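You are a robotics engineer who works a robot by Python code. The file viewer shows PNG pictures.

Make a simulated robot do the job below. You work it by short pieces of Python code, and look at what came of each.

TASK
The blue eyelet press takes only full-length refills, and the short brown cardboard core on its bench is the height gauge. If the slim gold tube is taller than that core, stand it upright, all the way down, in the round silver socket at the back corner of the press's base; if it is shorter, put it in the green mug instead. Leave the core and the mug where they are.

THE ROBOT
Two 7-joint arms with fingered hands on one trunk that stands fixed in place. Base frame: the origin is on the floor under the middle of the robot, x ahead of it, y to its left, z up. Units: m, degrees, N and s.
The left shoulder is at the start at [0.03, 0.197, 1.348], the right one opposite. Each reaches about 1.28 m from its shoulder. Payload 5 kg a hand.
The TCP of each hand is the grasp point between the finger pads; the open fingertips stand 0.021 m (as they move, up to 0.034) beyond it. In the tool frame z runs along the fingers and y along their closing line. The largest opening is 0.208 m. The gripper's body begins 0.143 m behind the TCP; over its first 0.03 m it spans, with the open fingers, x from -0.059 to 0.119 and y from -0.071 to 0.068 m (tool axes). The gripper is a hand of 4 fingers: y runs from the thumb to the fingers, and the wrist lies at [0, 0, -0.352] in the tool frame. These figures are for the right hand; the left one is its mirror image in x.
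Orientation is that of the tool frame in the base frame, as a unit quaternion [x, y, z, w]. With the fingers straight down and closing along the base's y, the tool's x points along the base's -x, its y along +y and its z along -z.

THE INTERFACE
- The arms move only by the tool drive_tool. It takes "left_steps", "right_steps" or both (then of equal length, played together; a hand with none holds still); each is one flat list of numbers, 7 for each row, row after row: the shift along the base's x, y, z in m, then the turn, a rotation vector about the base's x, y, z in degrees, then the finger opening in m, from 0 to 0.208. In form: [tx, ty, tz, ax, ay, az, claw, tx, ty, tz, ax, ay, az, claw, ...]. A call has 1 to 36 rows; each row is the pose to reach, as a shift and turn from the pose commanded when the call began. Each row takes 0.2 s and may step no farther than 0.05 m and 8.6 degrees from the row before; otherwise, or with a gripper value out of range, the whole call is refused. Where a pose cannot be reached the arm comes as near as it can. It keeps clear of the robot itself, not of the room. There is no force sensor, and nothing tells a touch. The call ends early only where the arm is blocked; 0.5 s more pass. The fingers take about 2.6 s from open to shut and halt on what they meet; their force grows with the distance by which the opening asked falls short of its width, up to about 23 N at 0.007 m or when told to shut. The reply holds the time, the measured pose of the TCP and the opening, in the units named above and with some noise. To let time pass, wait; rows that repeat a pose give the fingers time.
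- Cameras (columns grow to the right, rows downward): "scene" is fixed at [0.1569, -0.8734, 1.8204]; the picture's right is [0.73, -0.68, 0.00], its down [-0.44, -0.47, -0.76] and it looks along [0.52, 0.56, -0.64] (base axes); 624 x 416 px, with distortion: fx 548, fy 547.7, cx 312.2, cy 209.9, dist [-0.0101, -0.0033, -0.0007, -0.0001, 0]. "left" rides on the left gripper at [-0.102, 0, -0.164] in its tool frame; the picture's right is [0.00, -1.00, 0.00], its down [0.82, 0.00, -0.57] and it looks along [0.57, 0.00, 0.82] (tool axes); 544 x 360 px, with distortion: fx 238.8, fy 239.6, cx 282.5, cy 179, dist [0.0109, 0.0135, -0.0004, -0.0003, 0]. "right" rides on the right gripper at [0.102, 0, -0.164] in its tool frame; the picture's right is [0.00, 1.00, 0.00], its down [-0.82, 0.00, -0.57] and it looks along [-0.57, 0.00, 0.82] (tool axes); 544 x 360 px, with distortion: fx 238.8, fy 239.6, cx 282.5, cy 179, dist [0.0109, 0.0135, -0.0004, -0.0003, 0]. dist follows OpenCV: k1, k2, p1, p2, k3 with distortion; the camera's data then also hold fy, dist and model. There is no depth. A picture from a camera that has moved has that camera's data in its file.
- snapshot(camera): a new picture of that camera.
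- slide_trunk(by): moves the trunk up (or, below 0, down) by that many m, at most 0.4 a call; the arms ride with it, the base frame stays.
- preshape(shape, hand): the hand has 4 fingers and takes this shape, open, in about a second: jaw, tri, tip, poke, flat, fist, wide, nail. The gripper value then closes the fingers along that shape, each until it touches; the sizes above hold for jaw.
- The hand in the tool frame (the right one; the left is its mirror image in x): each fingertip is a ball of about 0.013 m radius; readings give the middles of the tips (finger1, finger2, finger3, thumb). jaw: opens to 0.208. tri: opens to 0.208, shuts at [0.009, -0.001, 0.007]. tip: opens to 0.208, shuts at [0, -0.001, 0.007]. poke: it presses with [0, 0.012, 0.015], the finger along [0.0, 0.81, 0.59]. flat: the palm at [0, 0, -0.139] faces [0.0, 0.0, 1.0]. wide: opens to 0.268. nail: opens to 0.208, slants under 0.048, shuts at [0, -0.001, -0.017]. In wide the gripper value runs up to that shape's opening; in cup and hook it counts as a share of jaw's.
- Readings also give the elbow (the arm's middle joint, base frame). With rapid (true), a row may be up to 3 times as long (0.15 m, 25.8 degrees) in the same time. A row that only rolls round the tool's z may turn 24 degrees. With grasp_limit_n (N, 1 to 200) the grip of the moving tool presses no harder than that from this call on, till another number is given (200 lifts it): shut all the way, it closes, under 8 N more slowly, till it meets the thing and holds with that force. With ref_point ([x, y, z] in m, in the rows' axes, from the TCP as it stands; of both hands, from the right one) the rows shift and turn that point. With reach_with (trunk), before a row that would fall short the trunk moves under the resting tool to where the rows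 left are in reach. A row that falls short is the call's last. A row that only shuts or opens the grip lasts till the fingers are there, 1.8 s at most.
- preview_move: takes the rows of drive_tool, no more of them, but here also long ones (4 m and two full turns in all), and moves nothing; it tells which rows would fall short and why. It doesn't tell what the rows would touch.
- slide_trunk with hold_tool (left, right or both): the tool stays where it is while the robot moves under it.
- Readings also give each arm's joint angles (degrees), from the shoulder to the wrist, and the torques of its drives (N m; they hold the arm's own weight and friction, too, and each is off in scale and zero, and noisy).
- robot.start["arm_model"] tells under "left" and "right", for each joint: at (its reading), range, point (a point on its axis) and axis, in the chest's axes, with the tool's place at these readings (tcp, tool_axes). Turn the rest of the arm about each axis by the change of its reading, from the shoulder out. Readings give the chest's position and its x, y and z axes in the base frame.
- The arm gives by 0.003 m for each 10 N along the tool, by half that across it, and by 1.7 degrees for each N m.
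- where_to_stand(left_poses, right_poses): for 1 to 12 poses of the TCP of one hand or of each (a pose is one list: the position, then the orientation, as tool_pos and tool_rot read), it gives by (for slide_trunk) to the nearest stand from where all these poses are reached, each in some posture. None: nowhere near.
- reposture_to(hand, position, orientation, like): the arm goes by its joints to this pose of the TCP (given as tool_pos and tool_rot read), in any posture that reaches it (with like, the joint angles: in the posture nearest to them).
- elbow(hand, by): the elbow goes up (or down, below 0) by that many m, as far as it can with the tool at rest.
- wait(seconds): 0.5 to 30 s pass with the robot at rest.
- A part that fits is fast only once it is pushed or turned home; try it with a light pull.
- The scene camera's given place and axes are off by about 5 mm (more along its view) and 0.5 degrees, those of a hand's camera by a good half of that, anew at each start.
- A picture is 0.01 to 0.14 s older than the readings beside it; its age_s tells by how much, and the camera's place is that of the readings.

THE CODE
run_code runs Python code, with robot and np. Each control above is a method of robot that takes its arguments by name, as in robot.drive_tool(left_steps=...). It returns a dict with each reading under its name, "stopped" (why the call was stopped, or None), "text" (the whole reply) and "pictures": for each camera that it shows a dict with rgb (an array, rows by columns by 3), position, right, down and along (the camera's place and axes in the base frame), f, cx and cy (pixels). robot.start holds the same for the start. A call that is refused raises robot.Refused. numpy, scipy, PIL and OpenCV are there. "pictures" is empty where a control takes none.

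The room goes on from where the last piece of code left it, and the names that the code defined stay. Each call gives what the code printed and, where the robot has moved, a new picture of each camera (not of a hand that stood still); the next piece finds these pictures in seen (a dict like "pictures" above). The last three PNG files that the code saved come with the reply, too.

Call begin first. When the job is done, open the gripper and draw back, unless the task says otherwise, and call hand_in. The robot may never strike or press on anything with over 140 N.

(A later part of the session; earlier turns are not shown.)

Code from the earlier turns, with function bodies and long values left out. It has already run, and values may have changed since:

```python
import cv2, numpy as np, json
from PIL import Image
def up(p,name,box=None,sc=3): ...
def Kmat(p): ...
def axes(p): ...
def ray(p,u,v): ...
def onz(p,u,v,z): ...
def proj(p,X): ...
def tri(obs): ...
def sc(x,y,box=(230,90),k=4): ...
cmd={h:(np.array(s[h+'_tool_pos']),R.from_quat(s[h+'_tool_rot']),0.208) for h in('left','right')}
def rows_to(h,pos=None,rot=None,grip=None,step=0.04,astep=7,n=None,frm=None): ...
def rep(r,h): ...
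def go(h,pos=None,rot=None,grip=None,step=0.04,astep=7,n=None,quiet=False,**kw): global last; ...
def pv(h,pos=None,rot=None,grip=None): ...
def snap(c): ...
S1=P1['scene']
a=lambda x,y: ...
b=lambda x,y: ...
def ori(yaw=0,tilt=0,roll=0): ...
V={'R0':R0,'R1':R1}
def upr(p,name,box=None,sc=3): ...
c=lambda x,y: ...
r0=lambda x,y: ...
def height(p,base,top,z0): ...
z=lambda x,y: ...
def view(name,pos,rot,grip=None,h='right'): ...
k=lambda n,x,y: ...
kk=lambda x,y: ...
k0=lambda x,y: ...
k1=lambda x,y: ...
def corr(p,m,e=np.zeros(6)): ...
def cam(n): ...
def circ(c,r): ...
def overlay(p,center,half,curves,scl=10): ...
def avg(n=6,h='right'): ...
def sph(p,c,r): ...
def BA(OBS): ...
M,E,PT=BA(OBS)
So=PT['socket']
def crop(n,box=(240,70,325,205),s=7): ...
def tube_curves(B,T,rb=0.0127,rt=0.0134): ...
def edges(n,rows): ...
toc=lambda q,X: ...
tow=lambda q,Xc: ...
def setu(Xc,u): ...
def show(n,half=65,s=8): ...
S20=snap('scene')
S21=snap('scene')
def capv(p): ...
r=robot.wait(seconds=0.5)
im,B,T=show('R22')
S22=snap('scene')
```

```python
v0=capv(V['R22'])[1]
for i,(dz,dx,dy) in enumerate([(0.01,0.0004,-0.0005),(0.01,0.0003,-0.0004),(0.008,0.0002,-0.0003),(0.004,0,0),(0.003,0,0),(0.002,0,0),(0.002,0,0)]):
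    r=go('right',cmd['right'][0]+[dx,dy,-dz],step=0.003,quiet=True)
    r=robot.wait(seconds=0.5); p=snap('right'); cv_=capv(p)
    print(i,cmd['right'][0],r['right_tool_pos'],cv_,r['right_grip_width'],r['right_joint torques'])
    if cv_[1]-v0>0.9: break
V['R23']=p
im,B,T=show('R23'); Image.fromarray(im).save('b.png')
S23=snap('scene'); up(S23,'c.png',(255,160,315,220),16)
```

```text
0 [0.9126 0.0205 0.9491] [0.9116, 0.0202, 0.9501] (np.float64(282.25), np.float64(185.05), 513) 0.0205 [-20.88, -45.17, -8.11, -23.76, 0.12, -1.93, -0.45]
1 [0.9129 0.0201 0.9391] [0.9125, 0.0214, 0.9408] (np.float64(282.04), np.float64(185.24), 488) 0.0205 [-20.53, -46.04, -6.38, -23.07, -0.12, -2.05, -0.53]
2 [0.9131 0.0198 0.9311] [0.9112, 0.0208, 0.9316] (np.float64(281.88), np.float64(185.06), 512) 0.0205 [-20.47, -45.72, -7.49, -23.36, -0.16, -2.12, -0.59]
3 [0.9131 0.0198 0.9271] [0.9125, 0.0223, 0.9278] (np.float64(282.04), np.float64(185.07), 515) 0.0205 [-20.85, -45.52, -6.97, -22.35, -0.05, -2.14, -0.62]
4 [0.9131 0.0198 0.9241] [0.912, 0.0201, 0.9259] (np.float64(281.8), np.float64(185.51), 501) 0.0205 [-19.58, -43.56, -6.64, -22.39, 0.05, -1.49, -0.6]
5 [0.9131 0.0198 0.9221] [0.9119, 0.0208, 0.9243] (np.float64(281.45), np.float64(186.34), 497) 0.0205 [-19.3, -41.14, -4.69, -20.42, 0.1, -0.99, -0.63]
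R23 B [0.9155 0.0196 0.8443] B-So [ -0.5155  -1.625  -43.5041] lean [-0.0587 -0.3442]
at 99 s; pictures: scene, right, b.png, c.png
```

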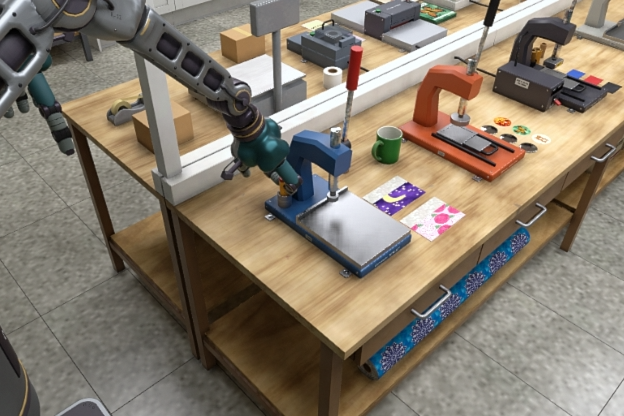

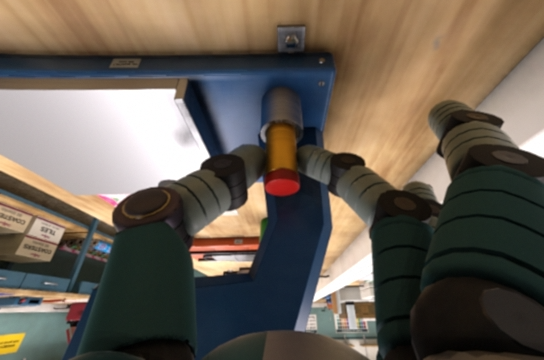

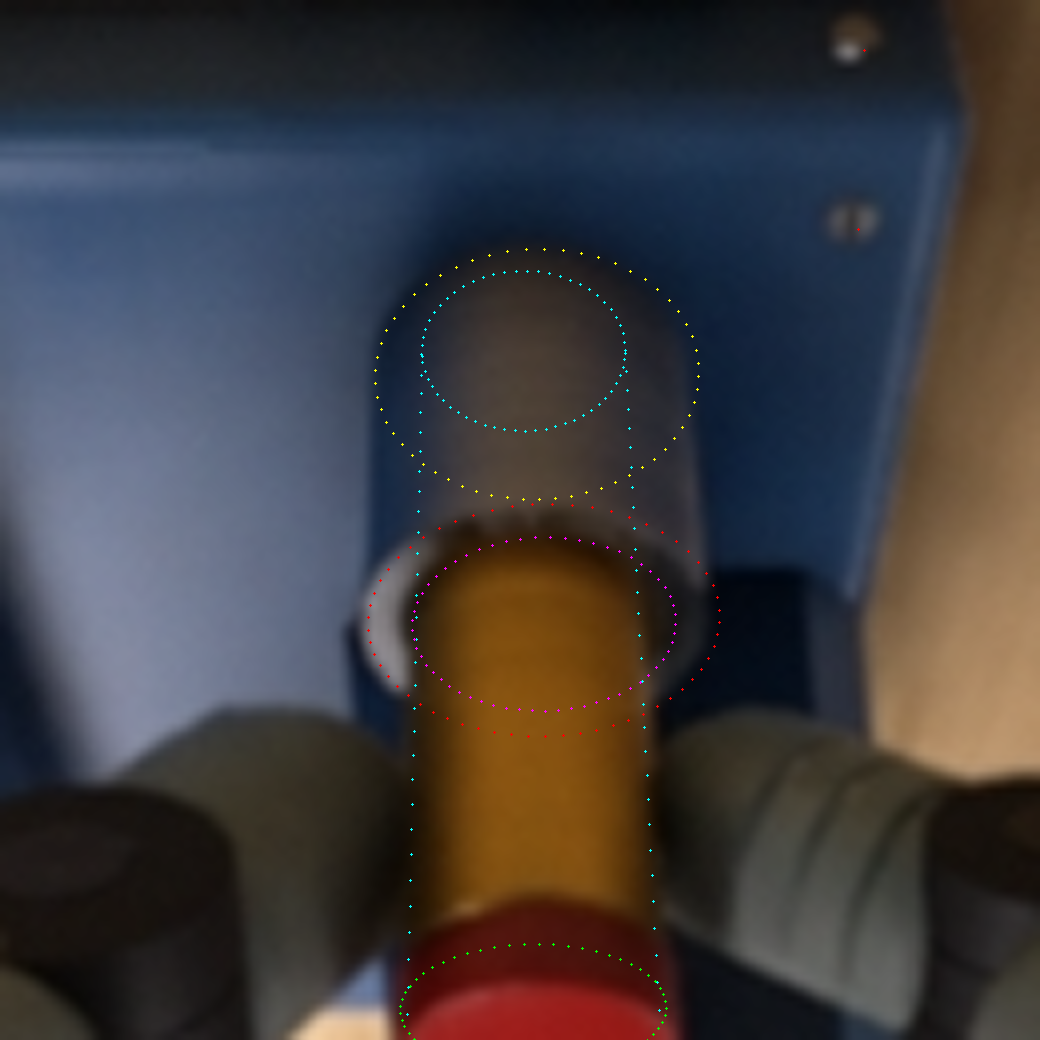

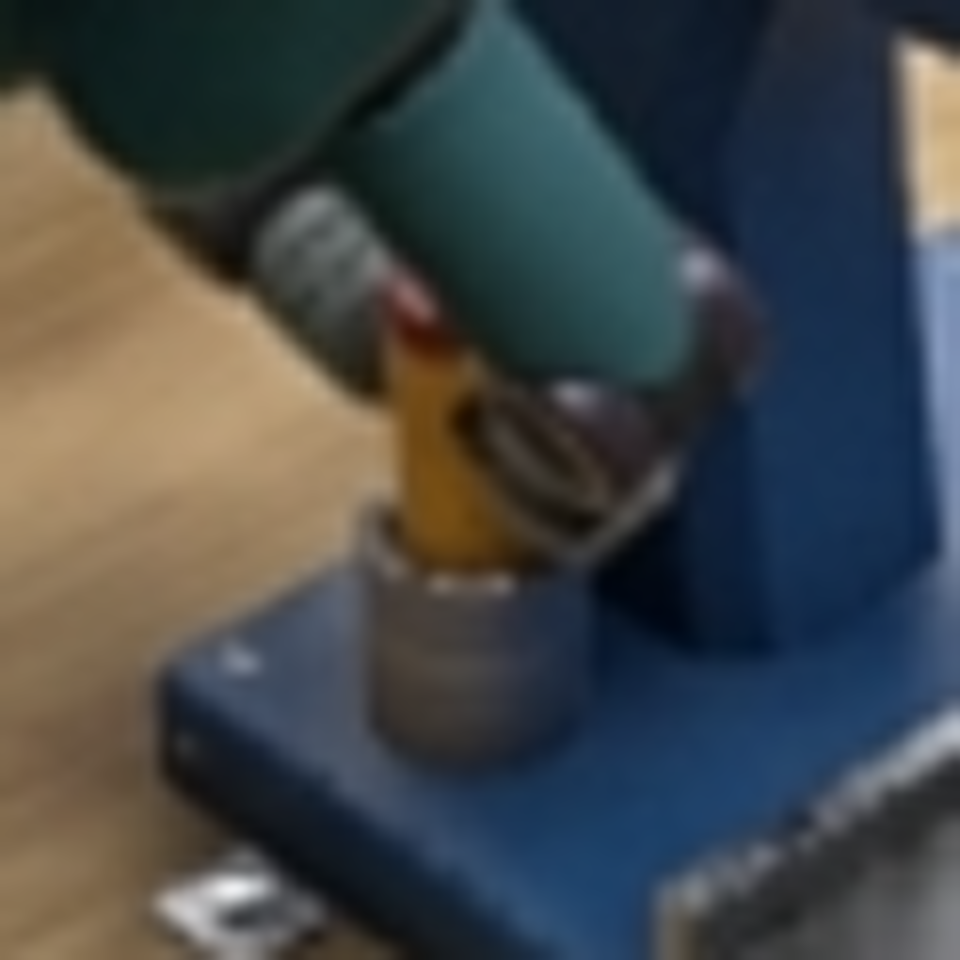

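```python
go('right',grip=0.035); robot.wait(seconds=0.5)
go('right',grip=0.07); robot.wait(seconds=0.5)
go('right',cmd['right'][0]+[-0.04,0,0.045],step=0.01)
view('R24',[0.84,0.03,0.97],ori(0,25),0.12)
up(V['R24'],'a.png',(220,80,330,200),9)
view('R25',[0.80,-0.05,0.99],ori(20,20),0.12)
up(V['R25'],'b.png',(240,110,350,250),8)
```

```text
right t 100.0 pos [0.9116 0.0197 0.9238] rot [0.004 0.976 0.006 0.218] w 0.0356 stopped None
   q [-33.2, 70.7, -33.8, 79.2, 15.9, 16.9, -83.1] elbow [0.433, -0.0219, 1.547]
right t 101.5 pos [0.9116 0.0197 0.9238] rot [0.004 0.976 0.006 0.218] w 0.0693 stopped None
   q [-33.2, 70.7, -33.8, 79.2, 15.9, 16.9, -83.1] elbow [0.433, -0.0219, 1.547]
right t 103.9 pos [0.8714 0.0199 0.9686] rot [0.003 0.976 0.005 0.219] w 0.0694 stopped None
   q [-37.4, 64.3, -34.7, 88.3, 14.8, 15.2, -82.4] elbow [0.3982, -0.0198, 1.5961]
right t 105.3 pos [0.8377 0.03   0.9719] rot [ 0.002  0.976 -0.001  0.218] w 0.1199 stopped None
   q [-41.4, 63.1, -36.0, 93.5, 14.5, 13.2, -80.4] elbow [0.38, -0.0006, 1.614]
right t 107.0 pos [ 0.7968 -0.0498  0.9908] rot [-0.172  0.969  0.03   0.174] w 0.1201 stopped None
   q [-24.2, 49.7, -22.0, 100.3, 3.0, 15.2, -104.3] elbow [0.3931, -0.1567, 1.6605]
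at 108 s; pictures: scene, right, a.png, b.png
```

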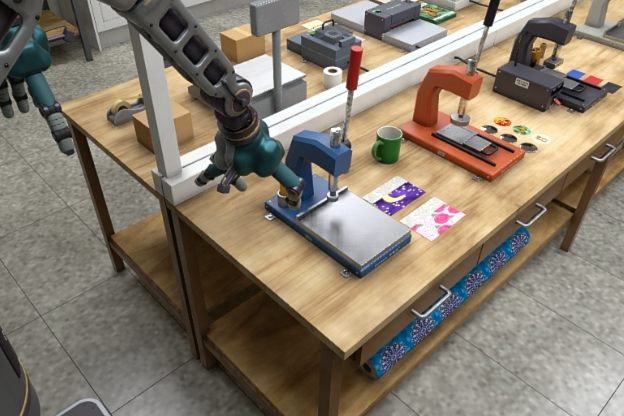

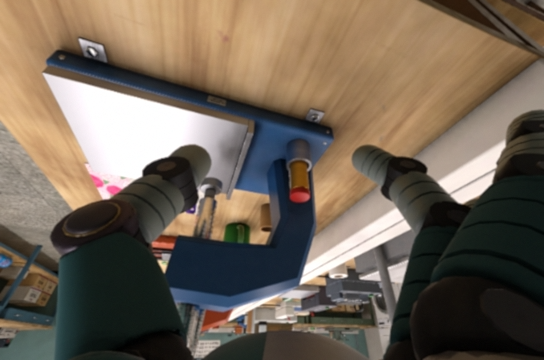

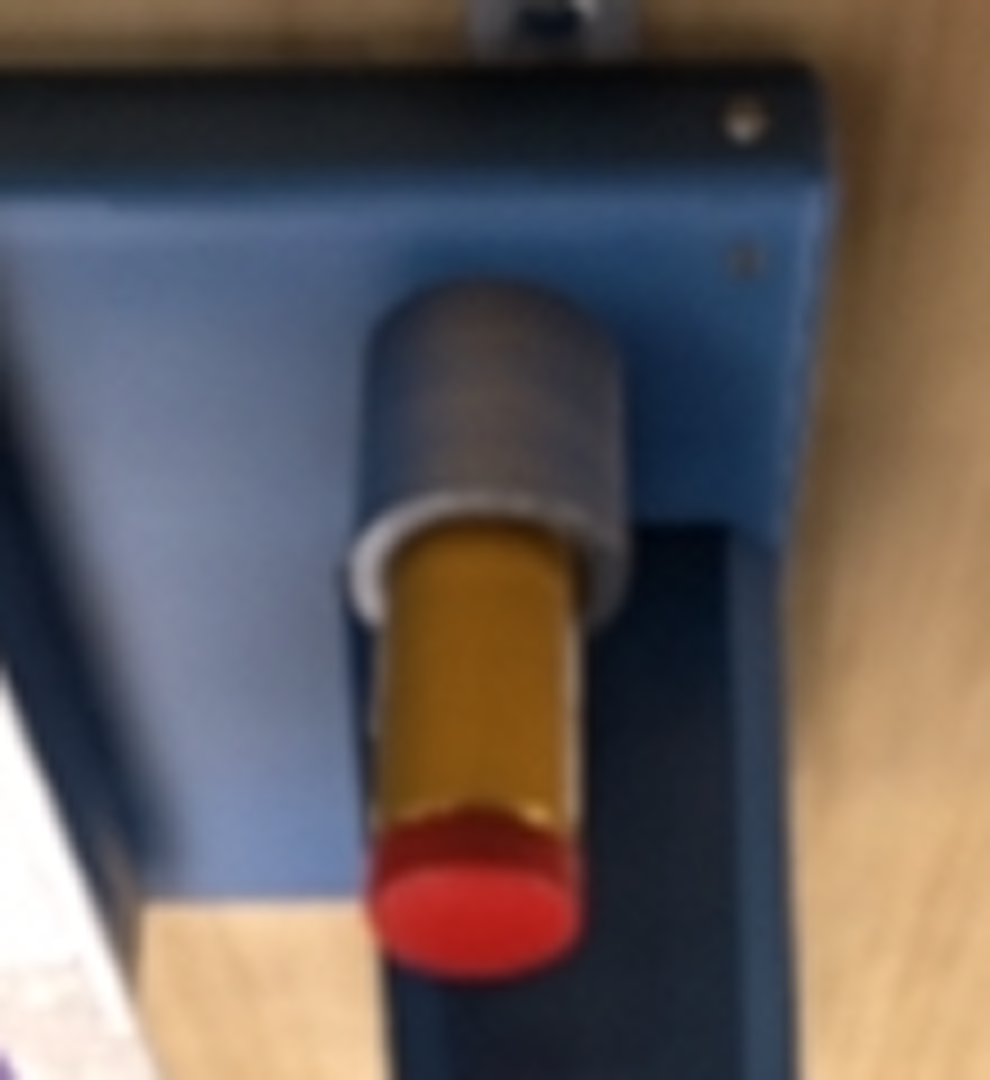

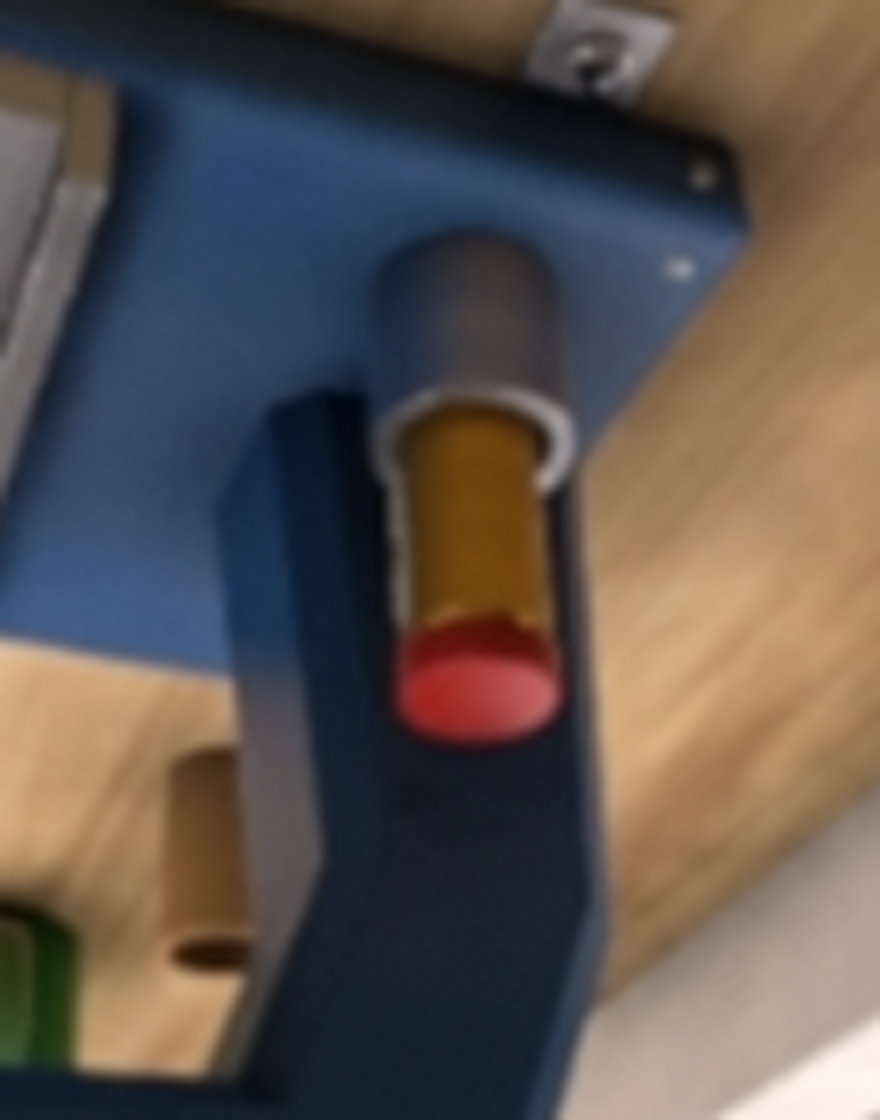

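```python
X,res=tri([(cam('R24'),*sc(476,921,(220,80),9)),(cam('R25'),*sc(478,699,(240,110),8))])
print('cap',X,res,'offset from socket',(X-So)*1e3,'foot z',X[2]-0.0935,'press base top',PT['screwtop'][2])
go('right',[0.50,-0.25,1.15],ori(0,0),0.208)
robot.wait(seconds=1)
SF=snap('scene'); V['RF']=snap('right')
A_=cv2.resize(np.ascontiguousarray(S1['rgb'][30:350,250:480]),None,fx=3,fy=3,interpolation=cv2.INTER_CUBIC)
B_=cv2.resize(np.ascontiguousarray(SF['rgb'][30:350,250:480]),None,fx=3,fy=3,interpolation=cv2.INTER_CUBIC)
Image.fromarray(np.hstack([A_,B_])).save('a.png')
```

```text
cap [0.9164 0.0199 0.9424] [0.0005, 0.0005] offset from socket [ 0.315  -1.3011 54.5738] foot z 0.8488557557623025 press base top 0.8494641359500319
right t 110.6 pos [ 0.4968 -0.2511  1.152 ] rot [-0.001  1.    -0.001  0.001] w 0.2072 stopped None
   q [-47.7, 16.5, -53.2, 126.4, -10.5, 42.2, -86.7] elbow [0.1648, -0.258, 1.8053]
at 112 s; pictures: scene, right, a.png
```

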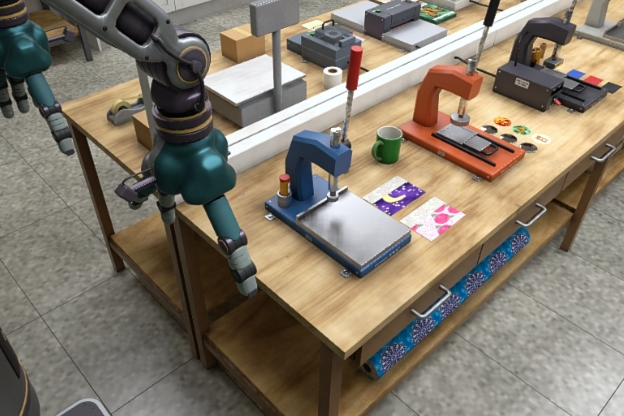

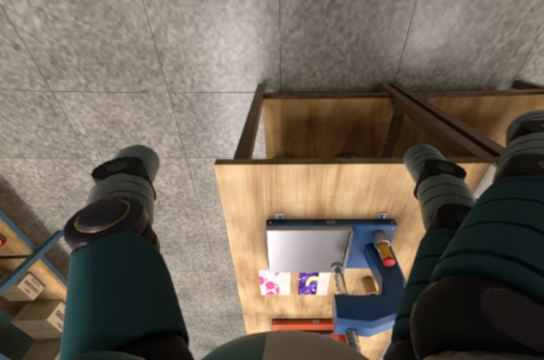

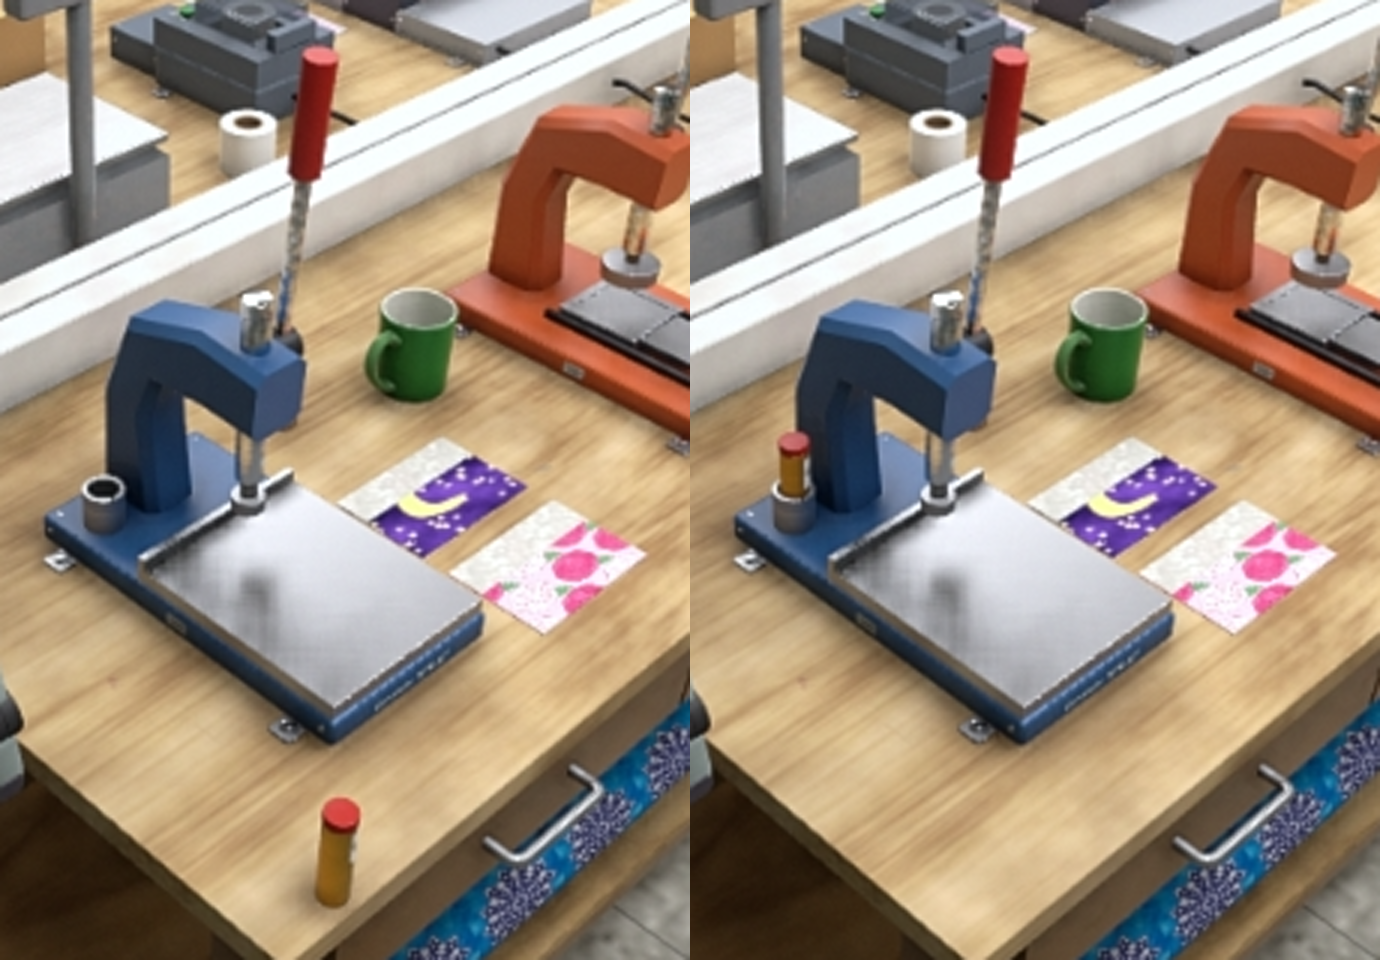

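Request:
hand_in()

```text
Handed in.
```

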